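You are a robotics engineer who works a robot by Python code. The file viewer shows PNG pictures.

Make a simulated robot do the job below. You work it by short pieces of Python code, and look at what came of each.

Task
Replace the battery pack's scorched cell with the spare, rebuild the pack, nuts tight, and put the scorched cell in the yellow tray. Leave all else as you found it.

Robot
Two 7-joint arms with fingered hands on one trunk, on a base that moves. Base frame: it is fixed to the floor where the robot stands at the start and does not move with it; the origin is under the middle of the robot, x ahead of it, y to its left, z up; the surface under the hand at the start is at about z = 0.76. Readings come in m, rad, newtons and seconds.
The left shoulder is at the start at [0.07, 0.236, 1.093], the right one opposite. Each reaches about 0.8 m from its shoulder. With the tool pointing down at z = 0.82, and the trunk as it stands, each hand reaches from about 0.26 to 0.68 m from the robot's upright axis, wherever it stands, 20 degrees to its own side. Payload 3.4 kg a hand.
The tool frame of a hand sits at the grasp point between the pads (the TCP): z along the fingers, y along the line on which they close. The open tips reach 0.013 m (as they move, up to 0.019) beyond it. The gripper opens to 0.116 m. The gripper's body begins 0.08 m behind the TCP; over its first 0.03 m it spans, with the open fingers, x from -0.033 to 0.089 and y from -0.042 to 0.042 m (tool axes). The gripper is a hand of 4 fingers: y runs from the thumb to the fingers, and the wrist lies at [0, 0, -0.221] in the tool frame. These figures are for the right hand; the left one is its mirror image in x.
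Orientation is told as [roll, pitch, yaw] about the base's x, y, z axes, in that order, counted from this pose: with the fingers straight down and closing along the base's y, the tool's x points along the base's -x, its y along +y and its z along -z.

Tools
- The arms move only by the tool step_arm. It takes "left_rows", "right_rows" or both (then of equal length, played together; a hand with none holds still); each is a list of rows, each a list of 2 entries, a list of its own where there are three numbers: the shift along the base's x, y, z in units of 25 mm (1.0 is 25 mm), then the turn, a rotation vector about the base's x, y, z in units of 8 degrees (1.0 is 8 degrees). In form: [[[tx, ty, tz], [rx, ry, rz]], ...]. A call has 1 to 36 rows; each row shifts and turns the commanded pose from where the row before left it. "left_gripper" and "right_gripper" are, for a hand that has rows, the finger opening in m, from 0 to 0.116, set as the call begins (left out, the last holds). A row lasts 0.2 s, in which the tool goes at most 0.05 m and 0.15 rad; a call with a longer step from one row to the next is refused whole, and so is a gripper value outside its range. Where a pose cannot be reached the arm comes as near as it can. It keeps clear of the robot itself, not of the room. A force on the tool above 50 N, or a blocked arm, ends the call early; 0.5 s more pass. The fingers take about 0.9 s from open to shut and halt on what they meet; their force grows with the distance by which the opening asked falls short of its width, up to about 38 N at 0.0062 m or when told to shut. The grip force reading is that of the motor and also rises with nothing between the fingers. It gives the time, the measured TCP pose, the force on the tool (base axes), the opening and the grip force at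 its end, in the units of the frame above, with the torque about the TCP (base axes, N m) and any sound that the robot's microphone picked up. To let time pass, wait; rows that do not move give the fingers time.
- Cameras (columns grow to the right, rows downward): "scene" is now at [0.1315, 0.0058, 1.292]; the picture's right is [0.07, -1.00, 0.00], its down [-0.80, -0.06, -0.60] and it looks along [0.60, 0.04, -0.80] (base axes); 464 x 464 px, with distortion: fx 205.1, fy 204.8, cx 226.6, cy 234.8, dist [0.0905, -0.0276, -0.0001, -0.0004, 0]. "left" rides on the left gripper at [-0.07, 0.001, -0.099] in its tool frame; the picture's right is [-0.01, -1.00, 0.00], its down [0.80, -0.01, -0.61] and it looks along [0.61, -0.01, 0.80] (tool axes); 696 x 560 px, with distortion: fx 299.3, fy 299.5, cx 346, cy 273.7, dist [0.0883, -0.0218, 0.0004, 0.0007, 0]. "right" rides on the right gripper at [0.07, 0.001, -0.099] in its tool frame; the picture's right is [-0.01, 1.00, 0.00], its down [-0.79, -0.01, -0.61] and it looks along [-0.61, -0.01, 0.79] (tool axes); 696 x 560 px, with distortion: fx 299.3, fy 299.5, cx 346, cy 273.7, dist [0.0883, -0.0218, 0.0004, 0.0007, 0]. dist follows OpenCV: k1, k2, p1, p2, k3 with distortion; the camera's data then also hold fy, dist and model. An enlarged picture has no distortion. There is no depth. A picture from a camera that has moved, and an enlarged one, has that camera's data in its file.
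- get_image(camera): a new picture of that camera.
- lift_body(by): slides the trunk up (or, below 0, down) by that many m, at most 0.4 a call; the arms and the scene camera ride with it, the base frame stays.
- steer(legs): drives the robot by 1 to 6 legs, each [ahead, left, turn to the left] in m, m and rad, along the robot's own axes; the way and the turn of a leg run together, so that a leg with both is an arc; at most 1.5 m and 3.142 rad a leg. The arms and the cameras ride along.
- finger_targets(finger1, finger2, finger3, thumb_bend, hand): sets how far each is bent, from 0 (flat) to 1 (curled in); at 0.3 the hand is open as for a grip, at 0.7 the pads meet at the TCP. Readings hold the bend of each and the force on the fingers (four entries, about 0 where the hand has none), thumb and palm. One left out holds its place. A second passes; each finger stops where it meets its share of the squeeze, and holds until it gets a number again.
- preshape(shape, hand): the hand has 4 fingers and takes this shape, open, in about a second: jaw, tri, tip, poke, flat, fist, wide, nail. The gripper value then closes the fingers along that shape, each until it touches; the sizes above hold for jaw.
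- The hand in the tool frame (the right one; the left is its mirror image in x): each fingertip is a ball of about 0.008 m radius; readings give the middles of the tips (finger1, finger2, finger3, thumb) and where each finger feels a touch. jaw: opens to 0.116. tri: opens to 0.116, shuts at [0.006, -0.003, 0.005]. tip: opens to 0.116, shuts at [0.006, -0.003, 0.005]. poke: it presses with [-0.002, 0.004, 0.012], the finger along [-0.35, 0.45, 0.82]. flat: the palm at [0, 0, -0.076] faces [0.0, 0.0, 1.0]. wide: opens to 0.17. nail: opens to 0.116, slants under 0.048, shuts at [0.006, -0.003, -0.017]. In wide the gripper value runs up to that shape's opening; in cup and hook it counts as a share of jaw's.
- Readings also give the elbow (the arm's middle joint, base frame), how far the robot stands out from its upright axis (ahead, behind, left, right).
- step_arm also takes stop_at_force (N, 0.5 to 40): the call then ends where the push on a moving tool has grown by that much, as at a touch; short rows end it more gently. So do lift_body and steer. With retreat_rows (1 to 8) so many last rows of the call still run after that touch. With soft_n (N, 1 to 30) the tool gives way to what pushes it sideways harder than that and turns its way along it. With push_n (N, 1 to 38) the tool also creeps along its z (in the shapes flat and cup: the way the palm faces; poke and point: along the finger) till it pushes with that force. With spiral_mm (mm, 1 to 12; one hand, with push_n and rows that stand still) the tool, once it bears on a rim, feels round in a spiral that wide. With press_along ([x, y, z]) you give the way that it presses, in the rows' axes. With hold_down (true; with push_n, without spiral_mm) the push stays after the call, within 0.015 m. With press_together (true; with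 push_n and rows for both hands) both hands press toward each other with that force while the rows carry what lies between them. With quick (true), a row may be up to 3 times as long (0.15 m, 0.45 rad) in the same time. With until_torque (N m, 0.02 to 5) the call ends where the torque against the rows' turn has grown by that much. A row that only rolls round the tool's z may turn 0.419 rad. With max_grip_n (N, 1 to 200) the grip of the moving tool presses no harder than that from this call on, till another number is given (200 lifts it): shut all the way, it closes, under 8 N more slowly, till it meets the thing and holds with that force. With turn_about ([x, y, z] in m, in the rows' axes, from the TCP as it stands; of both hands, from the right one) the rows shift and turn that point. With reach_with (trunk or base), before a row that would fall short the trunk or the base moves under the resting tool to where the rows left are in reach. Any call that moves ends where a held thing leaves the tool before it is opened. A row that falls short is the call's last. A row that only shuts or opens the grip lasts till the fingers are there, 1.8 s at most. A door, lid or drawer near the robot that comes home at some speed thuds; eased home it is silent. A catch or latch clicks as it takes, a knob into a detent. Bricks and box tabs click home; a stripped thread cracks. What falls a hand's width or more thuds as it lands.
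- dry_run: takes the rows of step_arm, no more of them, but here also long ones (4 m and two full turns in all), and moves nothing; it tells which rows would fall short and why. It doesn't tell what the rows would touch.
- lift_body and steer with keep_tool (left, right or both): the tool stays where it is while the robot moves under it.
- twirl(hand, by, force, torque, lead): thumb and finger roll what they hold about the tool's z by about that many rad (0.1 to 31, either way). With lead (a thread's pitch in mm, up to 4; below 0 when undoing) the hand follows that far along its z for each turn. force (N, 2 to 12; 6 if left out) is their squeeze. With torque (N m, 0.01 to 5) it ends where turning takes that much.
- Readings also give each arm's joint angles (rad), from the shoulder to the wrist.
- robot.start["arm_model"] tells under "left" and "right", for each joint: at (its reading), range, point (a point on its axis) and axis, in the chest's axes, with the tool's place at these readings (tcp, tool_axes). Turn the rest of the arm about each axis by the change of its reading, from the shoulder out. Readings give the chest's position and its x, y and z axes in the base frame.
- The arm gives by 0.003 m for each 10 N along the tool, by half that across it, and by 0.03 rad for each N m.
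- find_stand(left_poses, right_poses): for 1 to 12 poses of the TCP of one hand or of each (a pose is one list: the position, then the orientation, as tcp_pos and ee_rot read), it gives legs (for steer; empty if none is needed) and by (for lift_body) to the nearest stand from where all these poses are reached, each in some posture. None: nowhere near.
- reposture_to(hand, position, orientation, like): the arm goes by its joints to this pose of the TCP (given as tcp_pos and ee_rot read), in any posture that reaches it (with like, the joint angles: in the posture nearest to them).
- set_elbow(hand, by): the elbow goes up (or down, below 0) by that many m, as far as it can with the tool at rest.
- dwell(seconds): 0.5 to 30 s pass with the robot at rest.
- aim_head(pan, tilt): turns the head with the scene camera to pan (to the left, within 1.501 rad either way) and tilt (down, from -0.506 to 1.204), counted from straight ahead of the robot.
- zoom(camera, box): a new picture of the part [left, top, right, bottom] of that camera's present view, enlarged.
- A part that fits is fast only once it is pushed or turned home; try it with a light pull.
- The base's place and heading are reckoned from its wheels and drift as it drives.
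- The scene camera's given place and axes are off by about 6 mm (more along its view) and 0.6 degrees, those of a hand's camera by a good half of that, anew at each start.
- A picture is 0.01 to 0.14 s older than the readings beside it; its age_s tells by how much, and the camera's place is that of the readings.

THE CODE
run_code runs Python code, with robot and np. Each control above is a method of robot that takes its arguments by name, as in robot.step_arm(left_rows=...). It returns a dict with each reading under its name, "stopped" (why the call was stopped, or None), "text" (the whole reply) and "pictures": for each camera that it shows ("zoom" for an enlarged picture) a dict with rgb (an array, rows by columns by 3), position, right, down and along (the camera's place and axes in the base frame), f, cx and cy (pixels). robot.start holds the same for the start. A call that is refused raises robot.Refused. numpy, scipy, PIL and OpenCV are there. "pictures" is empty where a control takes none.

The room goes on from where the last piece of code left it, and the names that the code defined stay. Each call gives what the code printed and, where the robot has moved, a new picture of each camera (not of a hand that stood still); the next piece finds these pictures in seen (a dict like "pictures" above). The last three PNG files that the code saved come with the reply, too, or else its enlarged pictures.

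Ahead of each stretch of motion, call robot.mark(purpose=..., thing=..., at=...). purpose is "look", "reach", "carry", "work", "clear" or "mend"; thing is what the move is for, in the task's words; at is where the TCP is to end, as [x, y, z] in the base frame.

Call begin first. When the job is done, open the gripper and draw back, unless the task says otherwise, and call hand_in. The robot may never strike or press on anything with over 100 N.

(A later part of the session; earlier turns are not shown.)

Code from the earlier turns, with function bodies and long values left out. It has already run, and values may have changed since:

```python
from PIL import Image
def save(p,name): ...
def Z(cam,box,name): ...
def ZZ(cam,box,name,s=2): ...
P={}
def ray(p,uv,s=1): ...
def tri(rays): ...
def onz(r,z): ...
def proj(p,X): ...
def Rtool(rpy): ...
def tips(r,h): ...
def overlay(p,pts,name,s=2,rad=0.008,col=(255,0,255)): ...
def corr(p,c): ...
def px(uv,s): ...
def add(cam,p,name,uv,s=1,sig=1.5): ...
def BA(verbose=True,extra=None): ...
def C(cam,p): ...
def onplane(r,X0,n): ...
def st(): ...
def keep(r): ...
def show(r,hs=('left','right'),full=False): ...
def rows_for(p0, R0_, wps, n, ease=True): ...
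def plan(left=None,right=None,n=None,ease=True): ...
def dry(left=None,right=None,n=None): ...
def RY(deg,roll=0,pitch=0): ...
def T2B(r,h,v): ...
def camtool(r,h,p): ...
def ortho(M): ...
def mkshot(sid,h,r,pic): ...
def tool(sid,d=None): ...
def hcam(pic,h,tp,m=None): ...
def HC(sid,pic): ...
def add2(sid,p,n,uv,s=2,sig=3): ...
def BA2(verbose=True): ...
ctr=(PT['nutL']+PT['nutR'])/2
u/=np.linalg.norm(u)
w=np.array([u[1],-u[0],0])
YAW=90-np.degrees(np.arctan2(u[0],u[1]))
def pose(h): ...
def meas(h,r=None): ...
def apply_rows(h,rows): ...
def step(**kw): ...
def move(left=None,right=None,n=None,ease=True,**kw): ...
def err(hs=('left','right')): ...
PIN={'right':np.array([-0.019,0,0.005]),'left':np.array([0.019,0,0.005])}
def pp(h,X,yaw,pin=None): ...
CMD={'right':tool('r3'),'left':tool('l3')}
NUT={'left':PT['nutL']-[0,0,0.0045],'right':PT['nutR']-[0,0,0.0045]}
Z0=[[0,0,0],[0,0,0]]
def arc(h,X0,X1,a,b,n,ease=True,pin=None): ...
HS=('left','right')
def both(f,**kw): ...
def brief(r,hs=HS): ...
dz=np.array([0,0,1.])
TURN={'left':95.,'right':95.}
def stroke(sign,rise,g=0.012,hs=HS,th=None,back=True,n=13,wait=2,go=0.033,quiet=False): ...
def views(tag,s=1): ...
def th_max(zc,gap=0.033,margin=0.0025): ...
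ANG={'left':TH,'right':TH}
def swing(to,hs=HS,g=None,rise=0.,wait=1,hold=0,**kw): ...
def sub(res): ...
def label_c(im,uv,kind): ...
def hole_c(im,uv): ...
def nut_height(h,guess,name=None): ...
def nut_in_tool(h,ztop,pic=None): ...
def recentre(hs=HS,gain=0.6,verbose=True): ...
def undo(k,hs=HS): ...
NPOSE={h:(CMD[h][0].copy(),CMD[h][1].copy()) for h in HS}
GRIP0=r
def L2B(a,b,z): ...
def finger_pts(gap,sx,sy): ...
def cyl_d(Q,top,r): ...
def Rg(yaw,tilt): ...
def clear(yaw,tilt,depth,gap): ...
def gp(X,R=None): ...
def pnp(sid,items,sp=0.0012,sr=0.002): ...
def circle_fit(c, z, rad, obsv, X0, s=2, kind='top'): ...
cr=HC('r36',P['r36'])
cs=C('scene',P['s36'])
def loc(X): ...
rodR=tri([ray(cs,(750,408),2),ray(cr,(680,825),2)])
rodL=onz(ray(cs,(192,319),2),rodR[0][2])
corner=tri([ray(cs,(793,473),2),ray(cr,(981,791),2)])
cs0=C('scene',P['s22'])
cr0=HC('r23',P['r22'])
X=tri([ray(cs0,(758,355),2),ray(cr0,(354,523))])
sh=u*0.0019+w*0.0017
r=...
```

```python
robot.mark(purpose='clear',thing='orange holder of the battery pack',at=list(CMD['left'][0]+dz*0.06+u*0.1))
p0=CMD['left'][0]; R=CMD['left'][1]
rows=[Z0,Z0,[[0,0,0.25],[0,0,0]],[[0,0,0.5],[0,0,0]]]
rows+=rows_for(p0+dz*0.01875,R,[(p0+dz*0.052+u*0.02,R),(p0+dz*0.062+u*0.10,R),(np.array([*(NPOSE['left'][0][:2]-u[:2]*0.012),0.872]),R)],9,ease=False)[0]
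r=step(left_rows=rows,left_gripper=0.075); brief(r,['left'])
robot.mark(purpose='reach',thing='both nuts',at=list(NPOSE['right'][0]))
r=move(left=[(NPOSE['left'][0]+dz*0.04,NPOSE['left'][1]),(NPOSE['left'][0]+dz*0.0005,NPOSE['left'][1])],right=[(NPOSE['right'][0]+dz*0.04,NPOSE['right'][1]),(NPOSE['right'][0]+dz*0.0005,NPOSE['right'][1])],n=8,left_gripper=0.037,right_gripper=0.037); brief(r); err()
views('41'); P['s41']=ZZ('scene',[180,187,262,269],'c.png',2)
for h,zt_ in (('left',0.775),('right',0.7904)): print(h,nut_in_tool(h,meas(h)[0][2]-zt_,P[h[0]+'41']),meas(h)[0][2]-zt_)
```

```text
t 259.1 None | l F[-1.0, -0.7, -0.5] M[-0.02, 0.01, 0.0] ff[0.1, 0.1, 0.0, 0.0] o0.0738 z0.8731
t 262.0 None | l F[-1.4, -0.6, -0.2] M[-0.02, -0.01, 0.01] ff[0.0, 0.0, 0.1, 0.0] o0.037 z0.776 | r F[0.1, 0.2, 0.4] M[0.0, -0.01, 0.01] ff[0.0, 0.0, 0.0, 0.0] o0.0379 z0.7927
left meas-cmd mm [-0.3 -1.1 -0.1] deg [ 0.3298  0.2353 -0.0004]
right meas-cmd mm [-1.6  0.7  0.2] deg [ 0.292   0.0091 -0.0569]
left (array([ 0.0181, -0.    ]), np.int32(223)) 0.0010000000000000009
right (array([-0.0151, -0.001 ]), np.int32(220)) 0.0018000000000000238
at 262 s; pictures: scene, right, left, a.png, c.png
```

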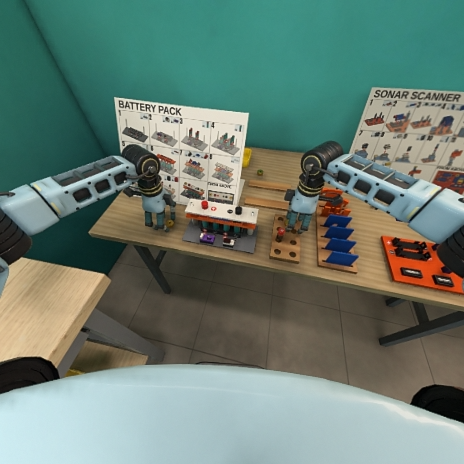

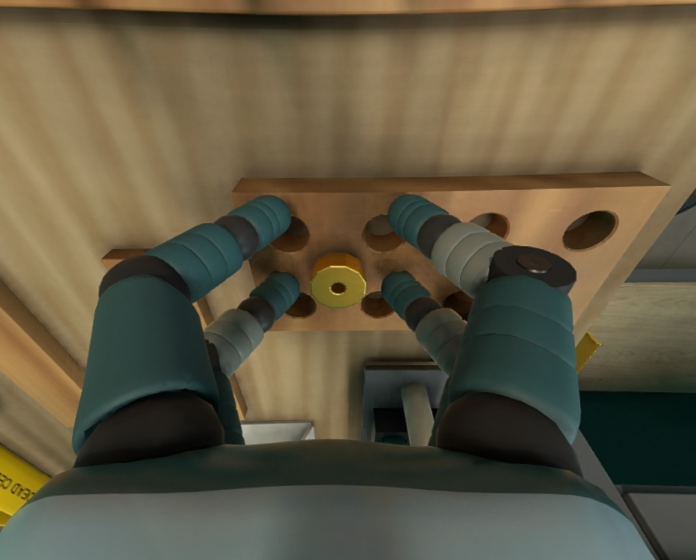

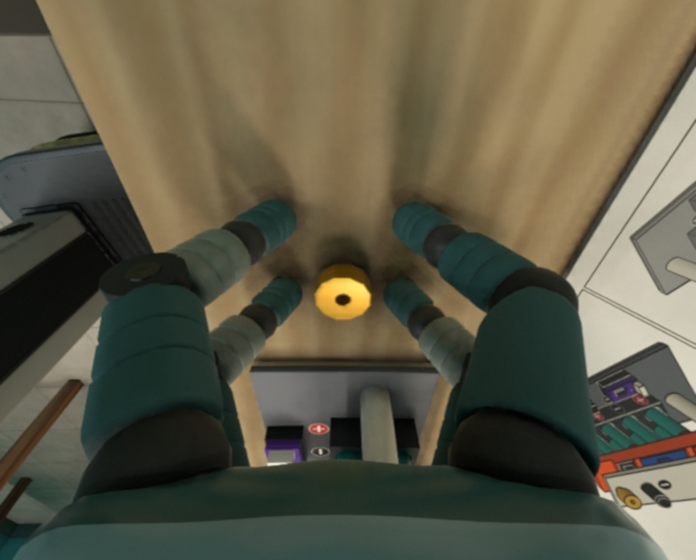

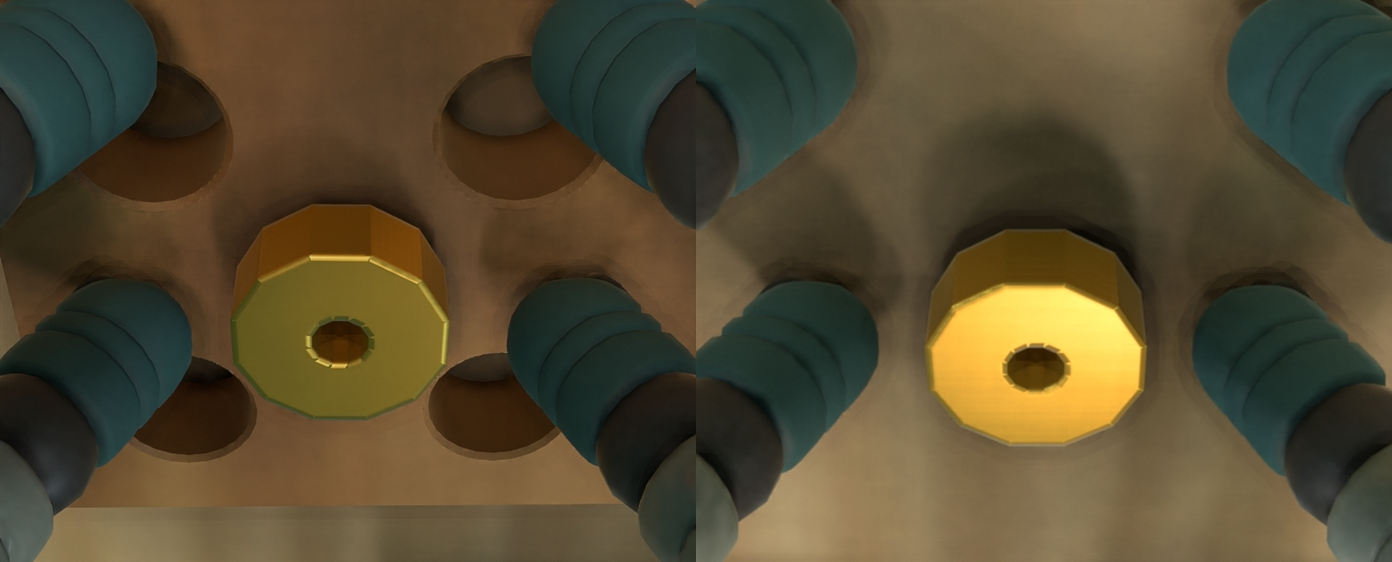

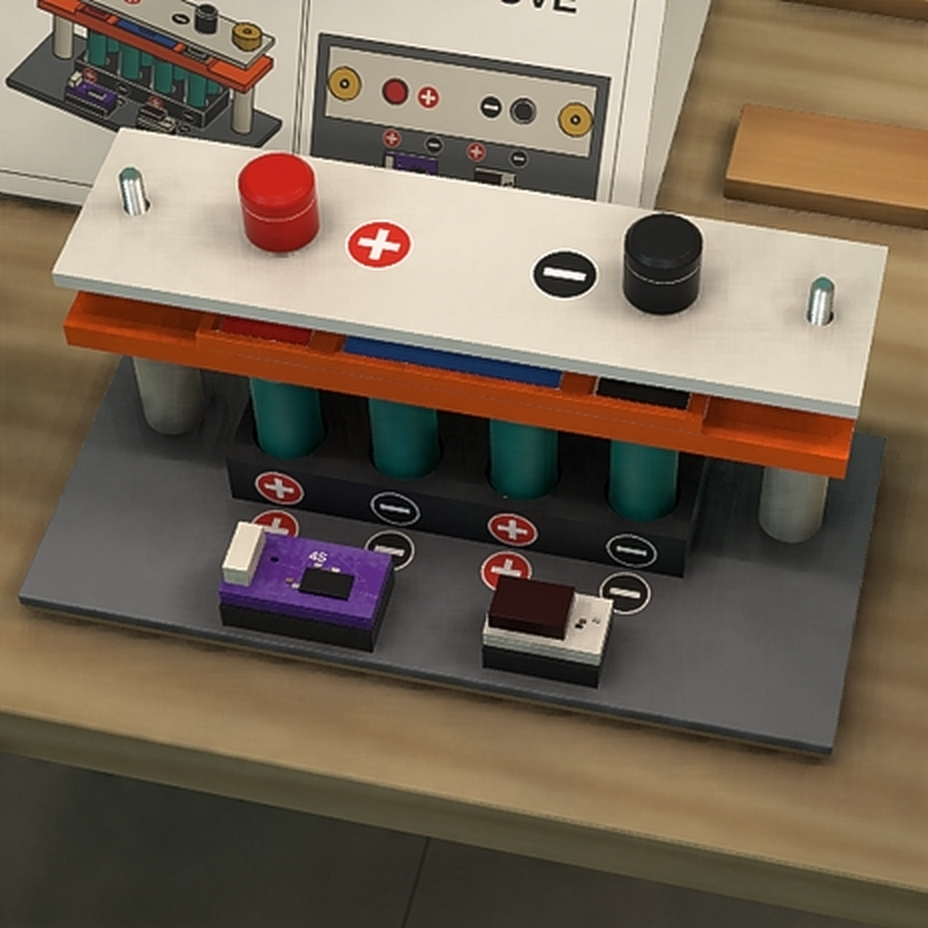

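```python
shR=CMD['right'][1]@np.array([0.0039,-0.001,0.0012]); shL=CMD['left'][1]@np.array([-0.0009,0,0.0004])
r=step(left_rows=[[list(shL/0.025),[0,0,0]]],right_rows=[[list(shR/0.025),[0,0,0]]])
views('42'); Image.open('a.png').save('b.png')
for h,zt_ in (('left',0.775),('right',0.7904)): print(h,nut_in_tool(h,meas(h)[0][2]-zt_,P[h[0]+'42']),meas(h)[0][2]-zt_)
r=step(left_rows=[Z0]*6,right_rows=[Z0]*6,left_gripper=0.0175,right_gripper=0.0175,max_grip_n=200); show(r,full=True)
views('43')
```

```text
left (array([ 0.0182, -0.0001]), np.int32(222)) 0.0005999999999999339
right (array([-0.0186, -0.0001]), np.int32(217)) 0.0017000000000000348
t 265.0 stopped None
left pos [0.5498, 0.238, 0.7759] rot [0.003, -0.001, 1.405] F [-0.8, 1.8, 1.4] M [-0.02, 0.03, 0.03] open 0.0184 grip 0.1 ff [0.1, 3.7, 3.6, 0.0, 0.0, 0.0]
   tips [[-0.0191, 0.0161, 0.0035], [0.0188, 0.0188, 0.0048], [0.019, -0.0192, 0.0063], [-0.0198, -0.0167, 0.0041]] q [1.264, 0.705, -1.408, 1.342, -1.792, 1.48, 0.463] elbow [0.2877, 0.3921, 1.0348] bend [0.64, 0.62, 0.62, 0.63]
right pos [0.5532, -0.1917, 0.7929] rot [0.006, -0.011, 1.404] F [-0.5, 0.0, 0.5] M [0.0, 0.05, 0.0] open 0.0177 grip 0.1 ff [0.0, 3.4, 3.6, 0.1, 0.0, 0.0]
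   tips [[0.0189, 0.0172, 0.005], [-0.0188, 0.019, 0.0045], [-0.0188, -0.0193, 0.0048], [0.0183, -0.0169, 0.0038]] q [1.311, 0.607, -1.426, 1.325, -1.766, 1.508, 0.873] elbow [0.303, -0.3686, 1.038] bend [0.64, 0.62, 0.62, 0.64]
  * left_mean force [-0.08, 0.06, 0.51]
  * left_touch [None, [0.0192, 0.0122, 0.0049], [0.0188, -0.0137, 0.0051], None]
  * right_mean force [-0.03, 0.01, 0.16]
  * right_touch [None, [-0.0181, 0.0122, 0.0051], [-0.0188, -0.0134, 0.005], None]
  * left joints allow a turn about the tool's z of [3.316, -2.618]
  * right joints allow a turn about the tool's z of [2.094, -3.84]
at 265 s; pictures: scene, right, left, b.png, a.png
```

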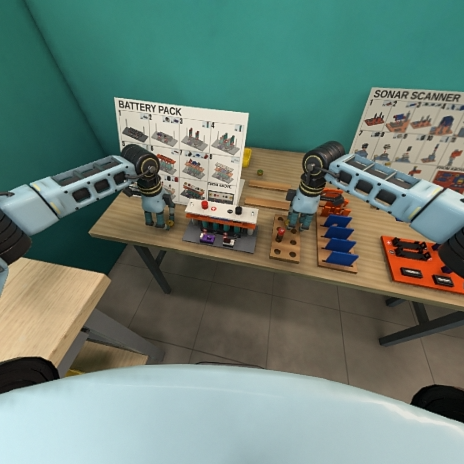

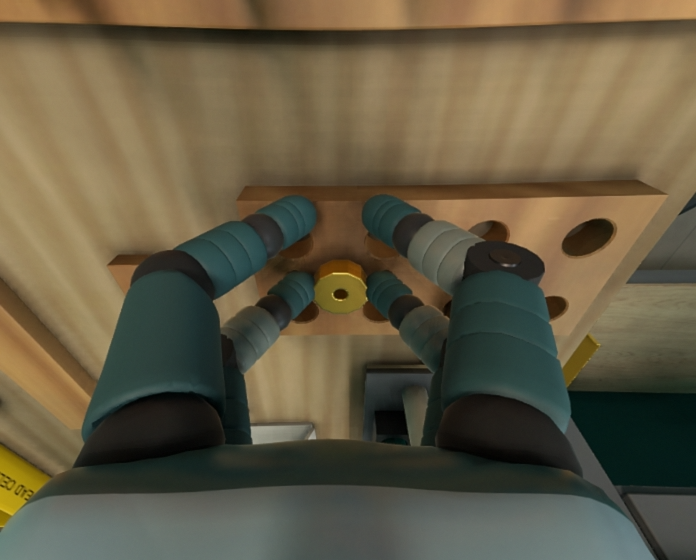

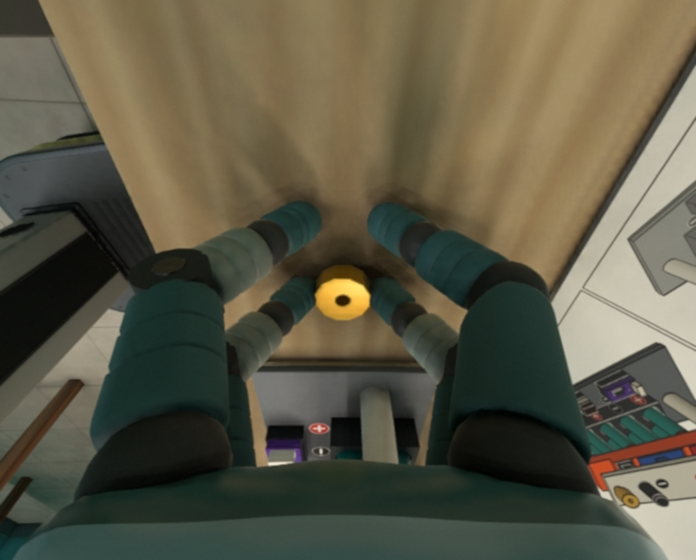

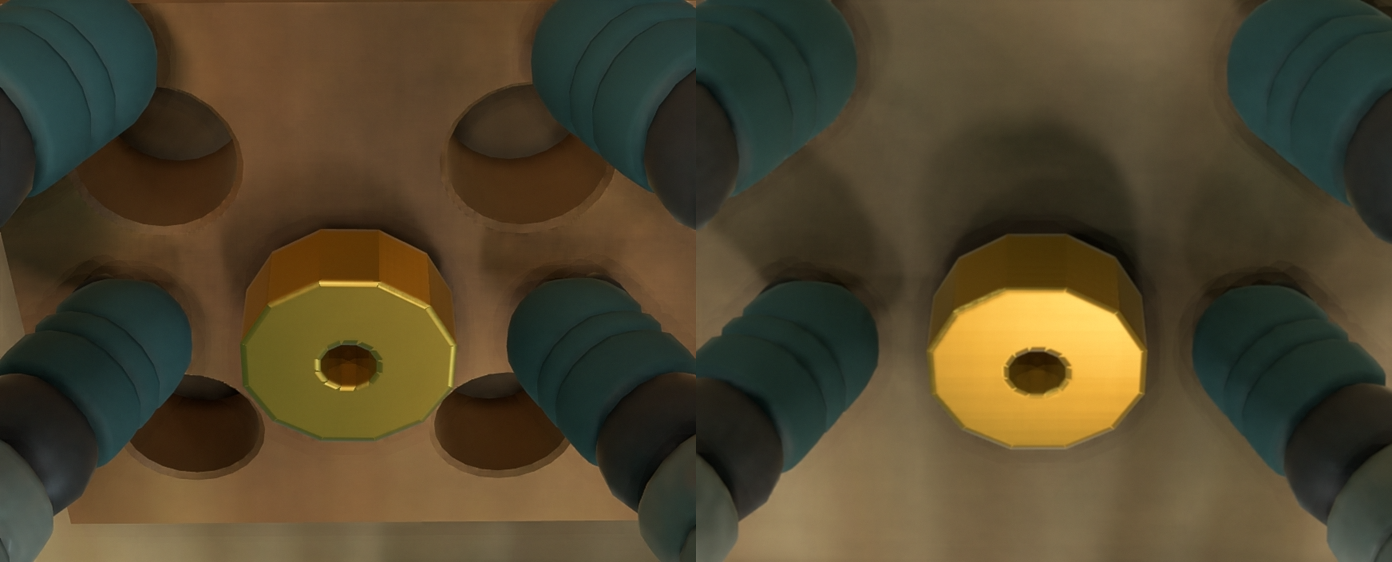

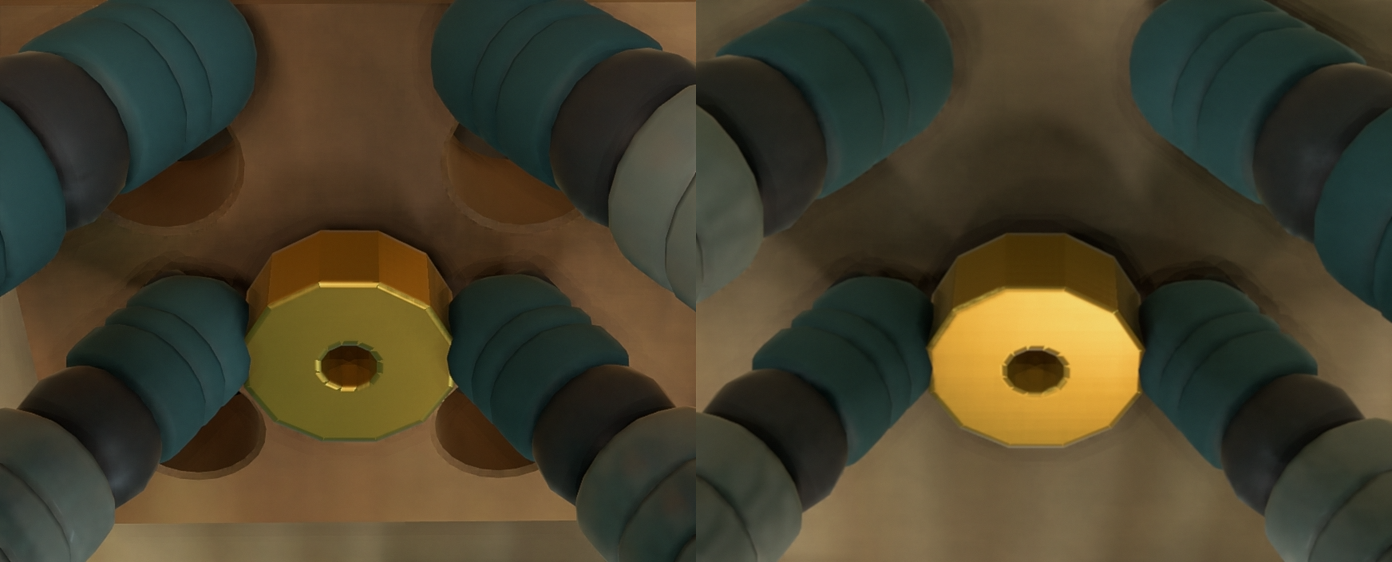

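```python
ROD={'left':ctr+u*0.092+w*0.0005,'right':ctr-u*0.092+w*0.001}
for h in HS: ROD[h][2]=0.866
W={}
for h in HS:
    cur=CMD[h][0]+CMD[h][1]@PIN[h]; X=ROD[h]
    W[h]=[pp(h,[cur[0],cur[1],0.845],YAW+4),pp(h,[*(cur[:2]*0.6+X[:2]*0.4),0.888],YAW+28),pp(h,[X[0],X[1],0.890],YAW+54),pp(h,[X[0],X[1],0.8825],YAW+58)]
robot.mark(purpose='carry',thing='both nuts, onto the rods',at=list(pp('right',ROD['right']+dz*0.002,YAW+58)[0]))
dry(**W)
r=move(**W,n=17); brief(r); err()
views('44',2); P['s44']=ZZ('scene',[180,177,262,259],'c.png',2)
P['r44z']=ZZ('right',[295,235,385,325],'b.png',1)
```

```text
every row is in reach
left fingertips at the last pose, as now bent (base frame): [[0.515, 0.145, 0.883], [0.541, 0.118, 0.882], [0.566, 0.146, 0.882], [0.537, 0.17, 0.883]]
right fingertips at the last pose, as now bent (base frame): [[0.541, -0.086, 0.884], [0.512, -0.062, 0.884], [0.537, -0.034, 0.884], [0.563, -0.06, 0.885]]
t 269.0 None | l F[0.0, 0.3, -0.1] M[0.02, 0.01, 0.0] ff[0.0, 9.3, 9.3, 0.1] o0.0183 z0.8879 | r F[0.4, -0.9, -0.1] M[0.02, -0.01, -0.03] ff[0.0, 9.7, 9.7, 0.1] o0.018 z0.8873
left meas-cmd mm [-0.8174 -0.5003  0.4   ] deg [-0.1005  0.3186  0.0244]
right meas-cmd mm [-0.5577  0.4373 -0.7   ] deg [0.0894 0.5331 0.0251]
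at 269 s; pictures: scene, right, left, a.png, c.png, b.png
```

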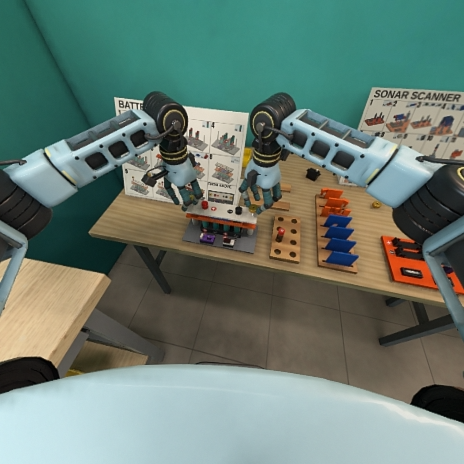

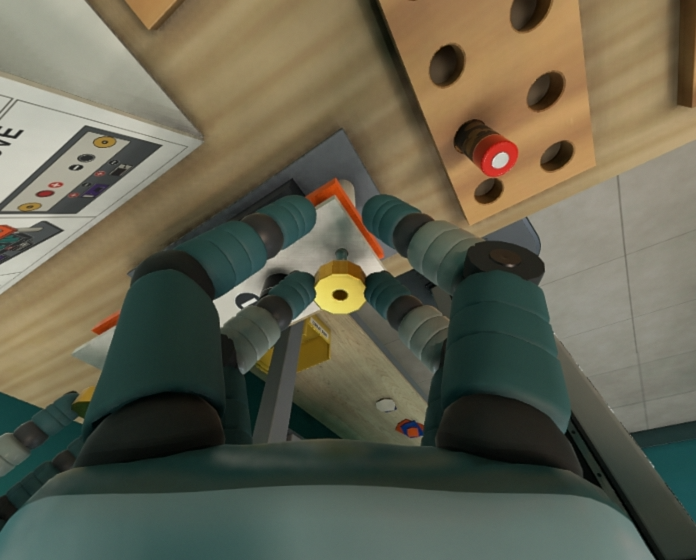

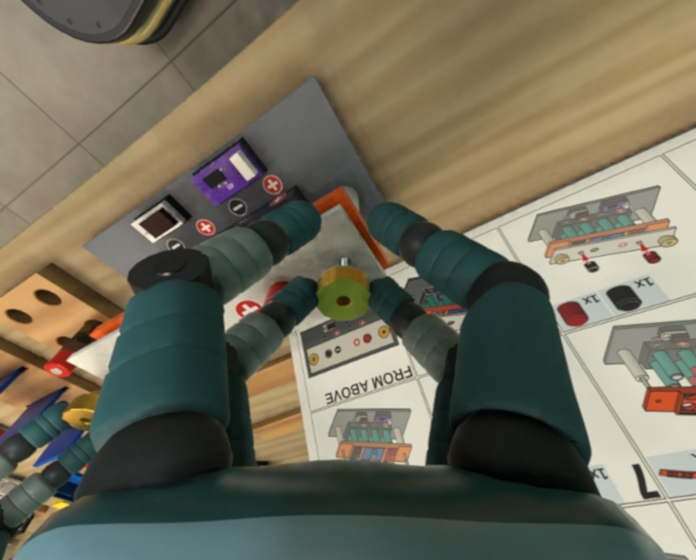

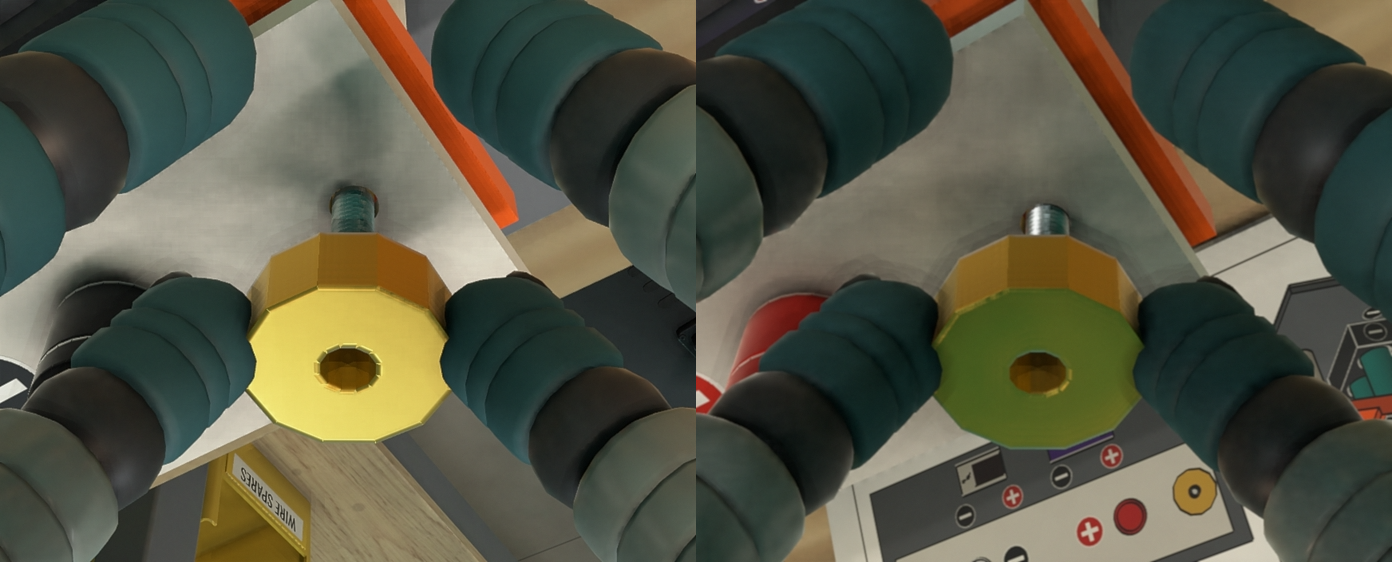

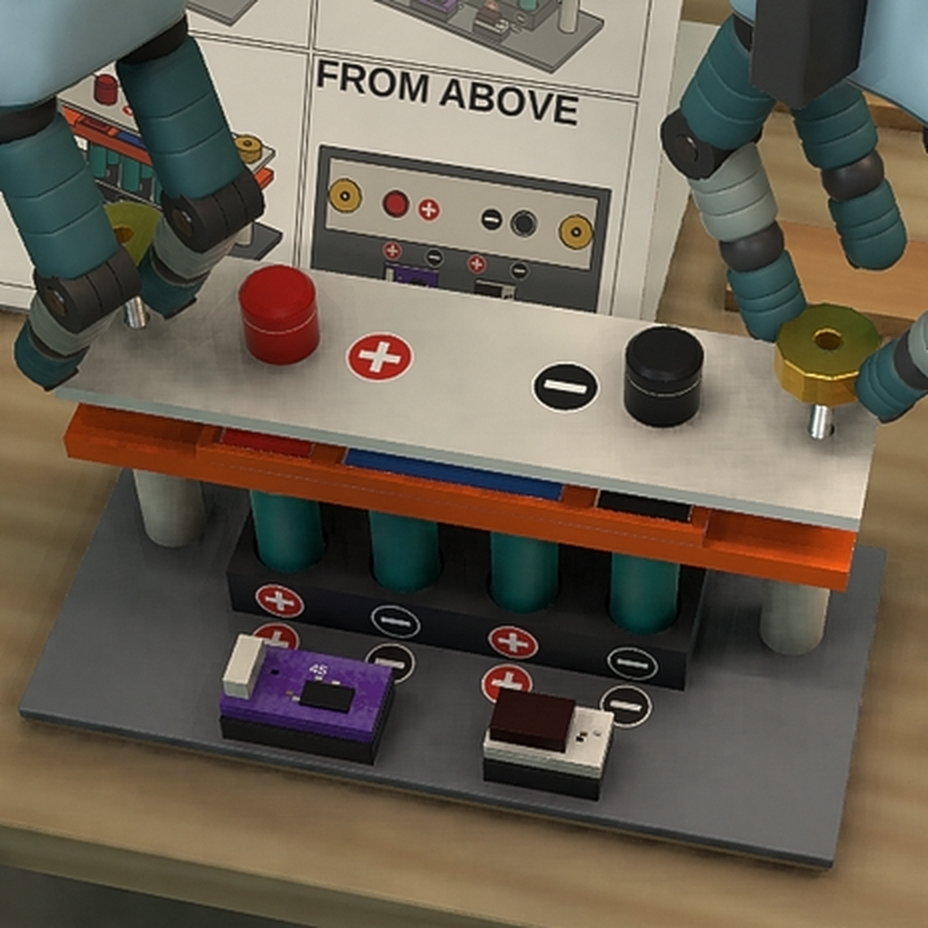

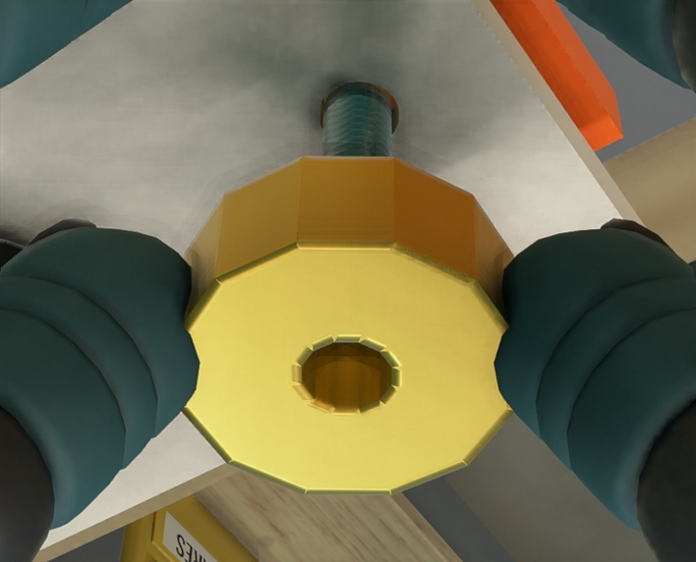

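```python
cs=C('scene',P['s44']); OFF={}
for h,nuv,ruv,snut,srod in (('right',(348,369),(353,203),(827,341),(820,431)),('left',(344,373),(350,221),(122,236),(137,322))):
    sid=h[0]+'44'; mkshot(sid,h,st(),P[sid]); c=HC(sid,P[sid]); tp=tool(sid)
    N,e1=tri([ray(c,nuv),ray(cs,snut,2)]); Rr,e2=tri([ray(c,ruv),ray(cs,srod,2)])
    N2=onz(ray(c,nuv),tp[0][2]-0.001); R2=onz(ray(c,ruv),0.8545)
    print(h,'tri nut',N,'rod',Rr,'d',(Rr-N)*1000,np.round([e1[0],e2[0]],4),'| planes d',(R2-N2)*1000, 'nut in tool',tp[1].T@(N2-tp[0])*1000)
    OFF[h]=((Rr-N)+(R2-N2))/2
```

```text
right tri nut [ 0.5234 -0.0471  0.8867] rod [ 0.524  -0.0484  0.8536] d [  0.6345  -1.2955 -33.1288] [0.0003 0.    ] | planes d [  0.6745  -1.0343 -32.9172] nut in tool [-19.4323  -0.0793   1.1517]
left tri nut [0.5539 0.1326 0.8846] rod [0.5542 0.133  0.8534] d [  0.3076   0.4288 -31.2516] [0.0003 0.0004] | planes d [  0.6248   0.1108 -31.4309] nut in tool [19.2024 -0.5126  0.9227]
at 269 s; pictures: none, as the robot has not moved
```

```python
D={'right':0.0146,'left':0.0131}
def down_rows(h):
    o=OFF[h].copy(); o[2]=-0.001
    return [[list(o/0.025),[0,0,0]]]+[[[0,0,-(D[h]-0.001)/7/0.025],[0,0,0]]]*7+[Z0]*2
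r=both(down_rows,stop_at_force=4); brief(r); print(r.get('left_mean force'),r.get('right_mean force')); err()
views('45'); print('right rise',nut_height('right',0.0033,'b.png')*1000)
```

```text
t 271.3 None | l F[0.0, 0.3, 0.3] M[0.04, 0.0, 0.02] ff[0.0, 11.6, 12.0, 0.0] o0.0183 z0.8754 | r F[-0.8, 0.4, 0.2] M[-0.02, 0.01, -0.01] ff[0.0, 12.1, 11.4, 0.0] o0.018 z0.8749
[-0.17, 0.18, -1.26] [-0.89, -0.41, 0.17]
left meas-cmd mm [-0.3836  0.33    1.    ] deg [-0.1005  0.3186  0.0244]
right meas-cmd mm [-1.0122  1.1022  1.5   ] deg [0.0894 0.5331 0.0251]
right rise 3.514864896092801
at 271 s; pictures: scene, right, left, a.png, b.png
```

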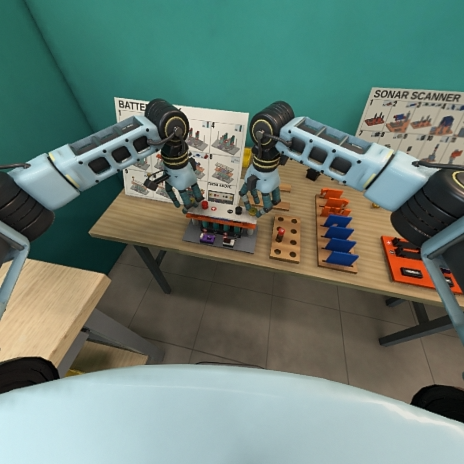

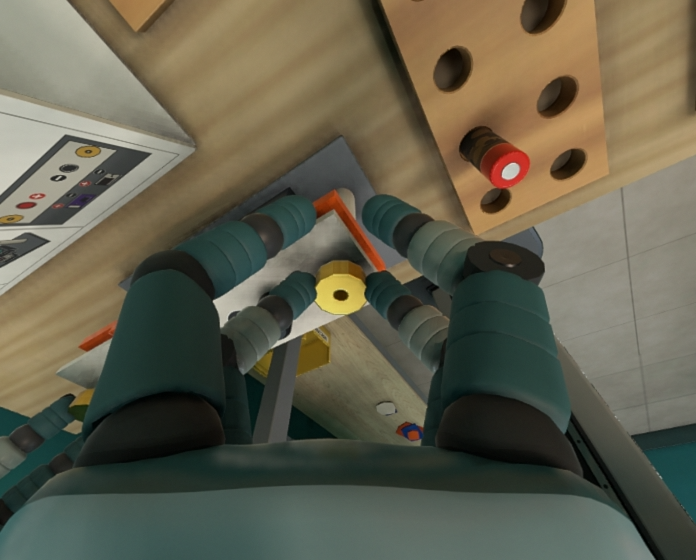

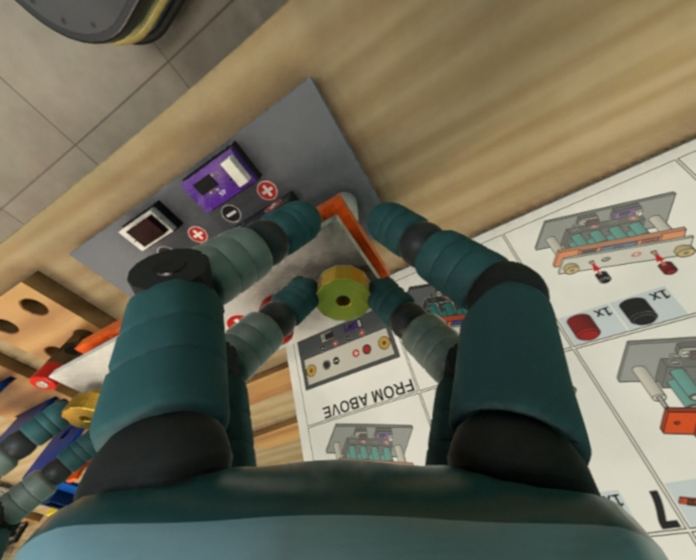

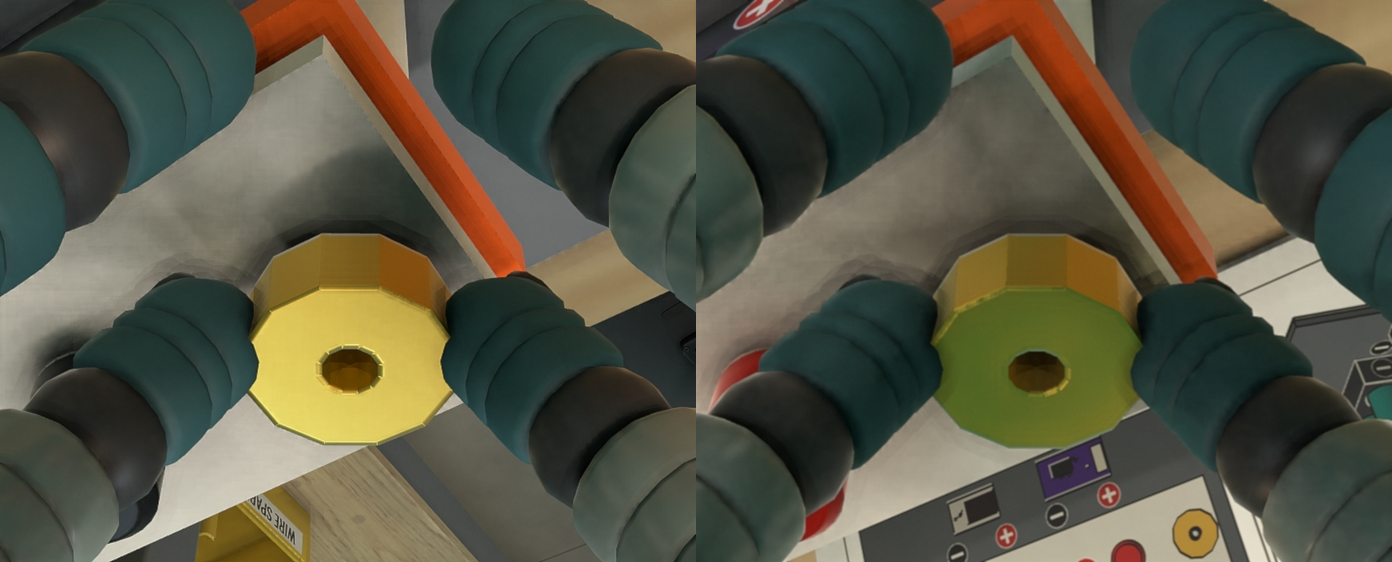

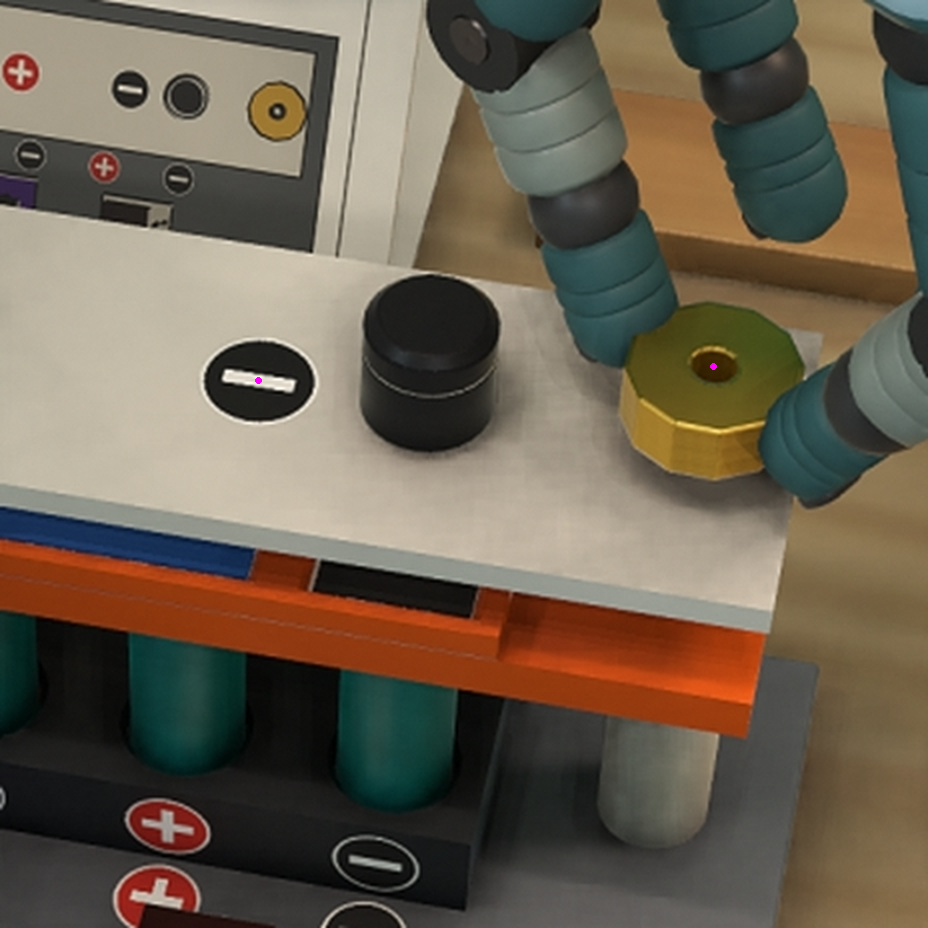

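```python
for h in HS: NUT[h]=CMD[h][0]+CMD[h][1]@PIN[h]; ANG[h]=58; TURN[h]=0
robot.mark(purpose='work',thing='screw both nuts down',at=list(pp('right',NUT['right']-dz*0.0035,YAW-58)[0]))
NUT['left']=NUT['left']-dz*0.0013; NUT['right']=NUT['right']-dz*0.0009
r=swing(-58,rise=-0.0004,wait=0,hold=2); brief(r); print(r.get('left_mean force'),r.get('right_mean force'))
print('left rise',nut_height('left',0.003,'b.png')*1000); views('46')
```

```text
t 274.7 None | l F[1.6, 1.5, 1.6] M[0.01, 0.04, 0.03] ff[0.1, 15.4, 14.6, 0.0] o0.0183 z0.8725 | r F[-1.4, -0.6, 1.8] M[0.01, -0.02, -0.01] ff[0.1, 15.2, 15.4, 0.0] o0.0174 z0.8748
[2.16, 1.38, 1.99] [-2.22, -0.62, 1.94]
left rise 2.944328700523295
at 275 s; pictures: scene, right, left, b.png, a.png
```

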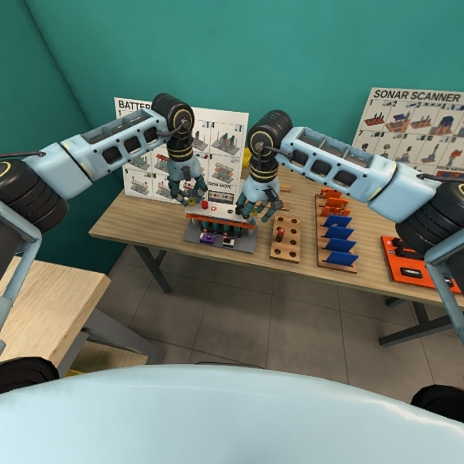

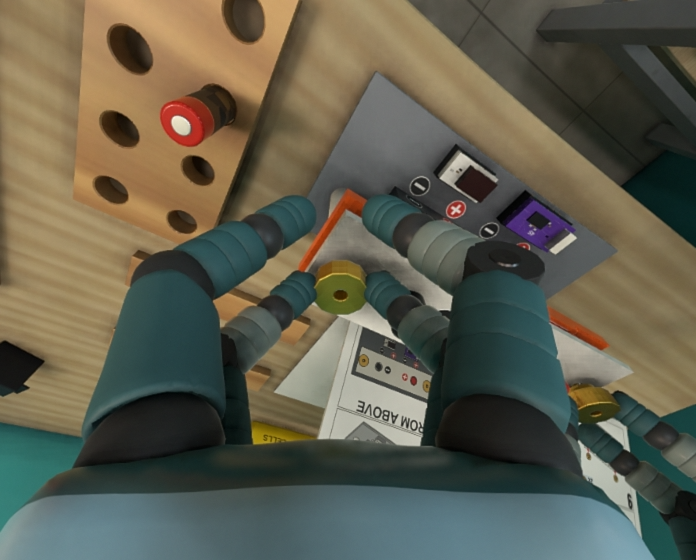

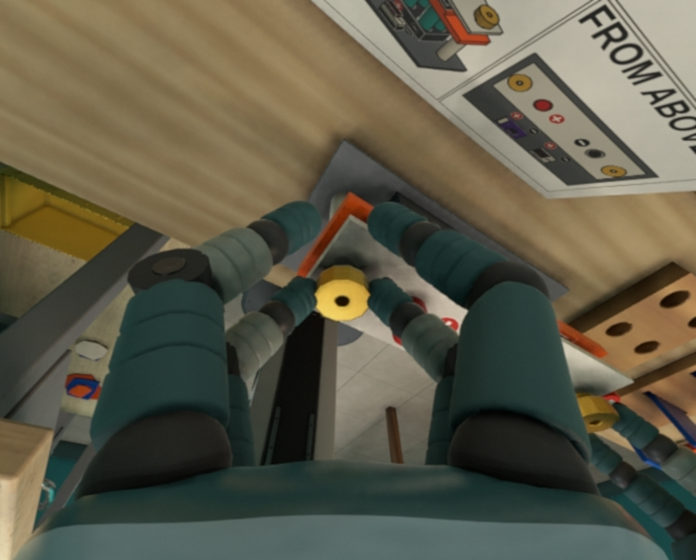

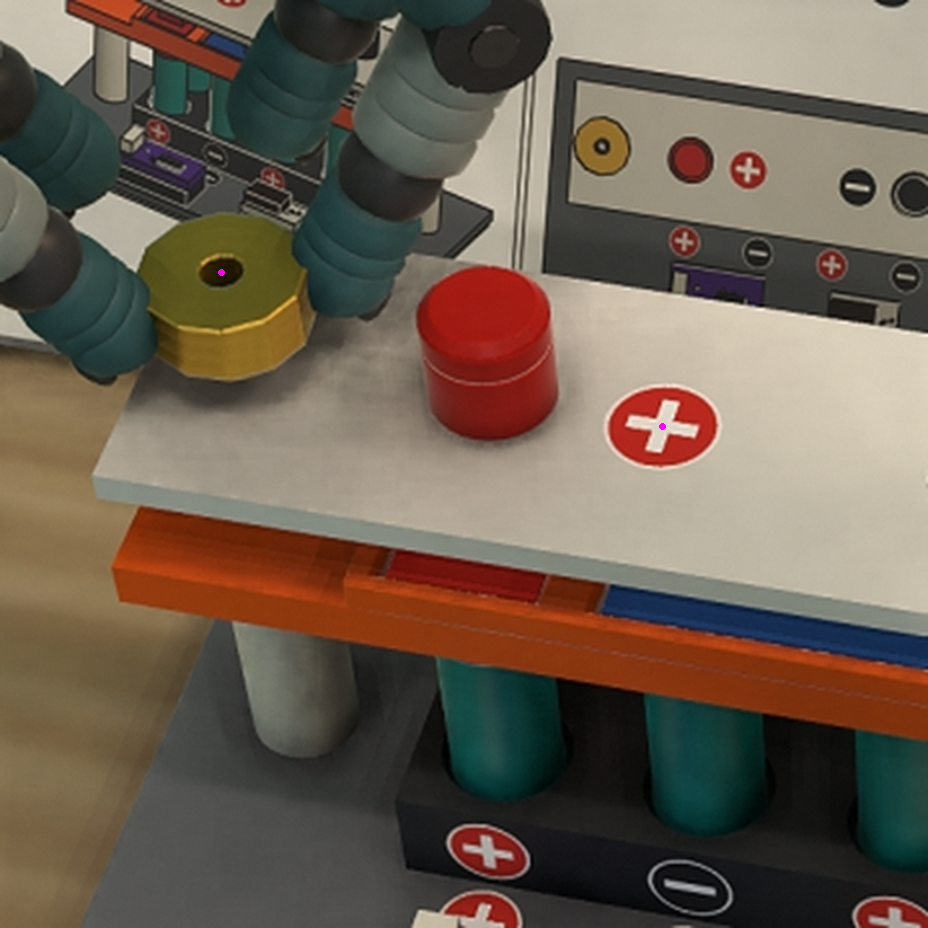

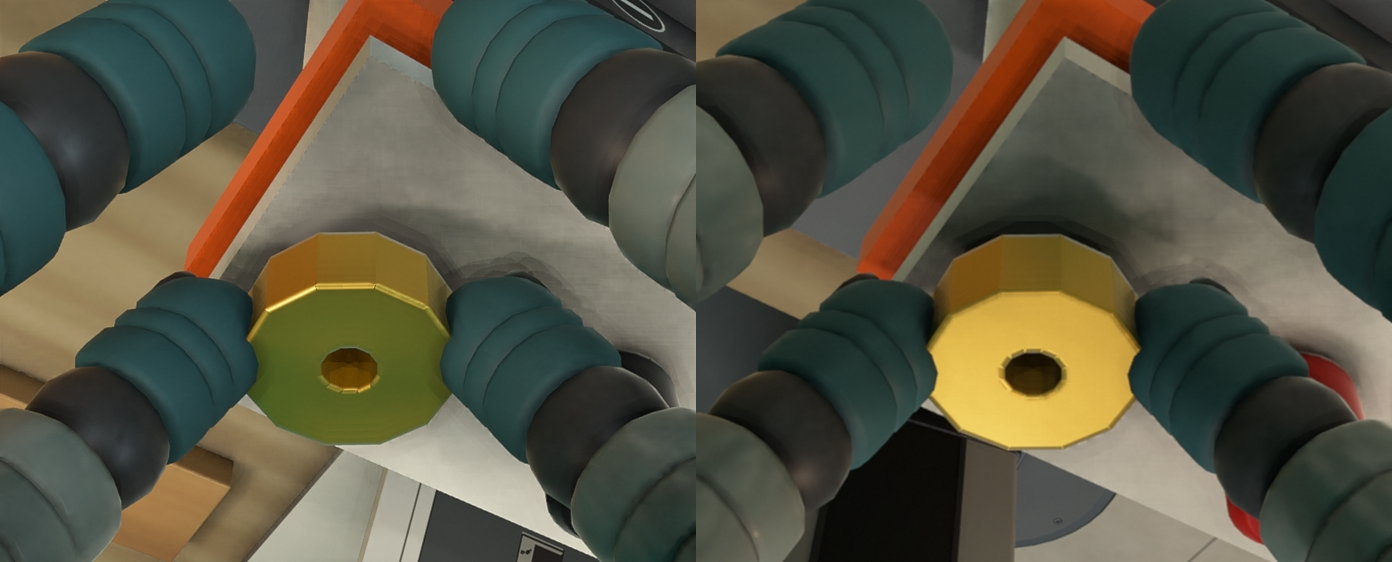

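```python
H={'left':0.0029,'right':0.003}; RISE={'left':[],'right':[]}
for h in HS: TURN[h]=-116
def doup(k,hs=HS,floor=0.0005):
    for i in range(k):
        th=min(th_max(NUT[hs[0]][2]),58)
        r2=swing(th,hs,g=0.033,rise=0.0004)
        if r2['stopped'] or max(max(r2[h+'_finger forces']) for h in hs)>1.0: print('return'); brief(r2,hs); return False
        if 'right' in hs: H['right']=nut_height('right',H['right']); RISE['right'].append(H['right'])
        rc=recentre(hs,gain=0.5)
        drop=0.0008*(2*th-3)/360
        r=swing(-th,hs,g=0.019,rise=-drop-0.0004,wait=2)
        if r['stopped']: brief(r,hs); return False
        for h in hs: TURN[h]-=2*th-3
        if 'left' in hs: H['left']=nut_height('left',H['left']-drop); RISE['left'].append(H['left'])
        H['right']-=drop
        print(r['clock'],th,TURN[hs[0]],'H',[round(float(H[h])*1000,2) for h in hs],'ff',[r[h+'_finger forces'][1:3] for h in hs],'F',[r[h+'_wrist_force'] for h in hs],'Mz',[r[h+'_moment'][2] for h in hs],rc)
        if min(H[h] for h in hs)<floor or max(abs(r[h+'_moment'][2]) for h in hs)>0.12: return False
    return True
doup(4); views('47')
```

```text
283.3 58 -229 H [2.94, 3.01] ff [[5.2, 4.1], [6.1, 3.5]] F [[-1.3, 0.4, -0.4], [-3.4, 0.8, -0.6]] Mz [0.01, 0.06] [('l', [0.1, -0.5], 220), ('r', [0.7, 0.1], 215)]
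291.6 58 -342 H [2.5, 2.74] ff [[5.5, 5.0], [7.0, 4.6]] F [[-0.3, 0.9, -1.4], [-3.0, 0.4, 0.0]] Mz [0.01, 0.06] [('l', [-0.5, -0.1], 220), ('r', [-0.4, 0.3], 215)]
300.2 58 -455 H [2.21, 2.47] ff [[4.6, 4.7], [5.9, 4.2]] F [[0.7, 1.6, -2.1], [-3.1, 1.2, -0.5]] Mz [0.04, 0.07] [('l', [0.5, 0.6], 221), ('r', [0.1, 0.3], 215)]
308.7 58 -568 H [1.97, 2.24] ff [[5.6, 5.4], [5.2, 4.2]] F [[0.5, 0.5, -0.2], [-3.3, -0.3, -0.2]] Mz [0.05, 0.02] [('l', [0.4, -0.4], 219), ('r', [-0.8, -1.0], 216)]
at 309 s; pictures: scene, a.png
```

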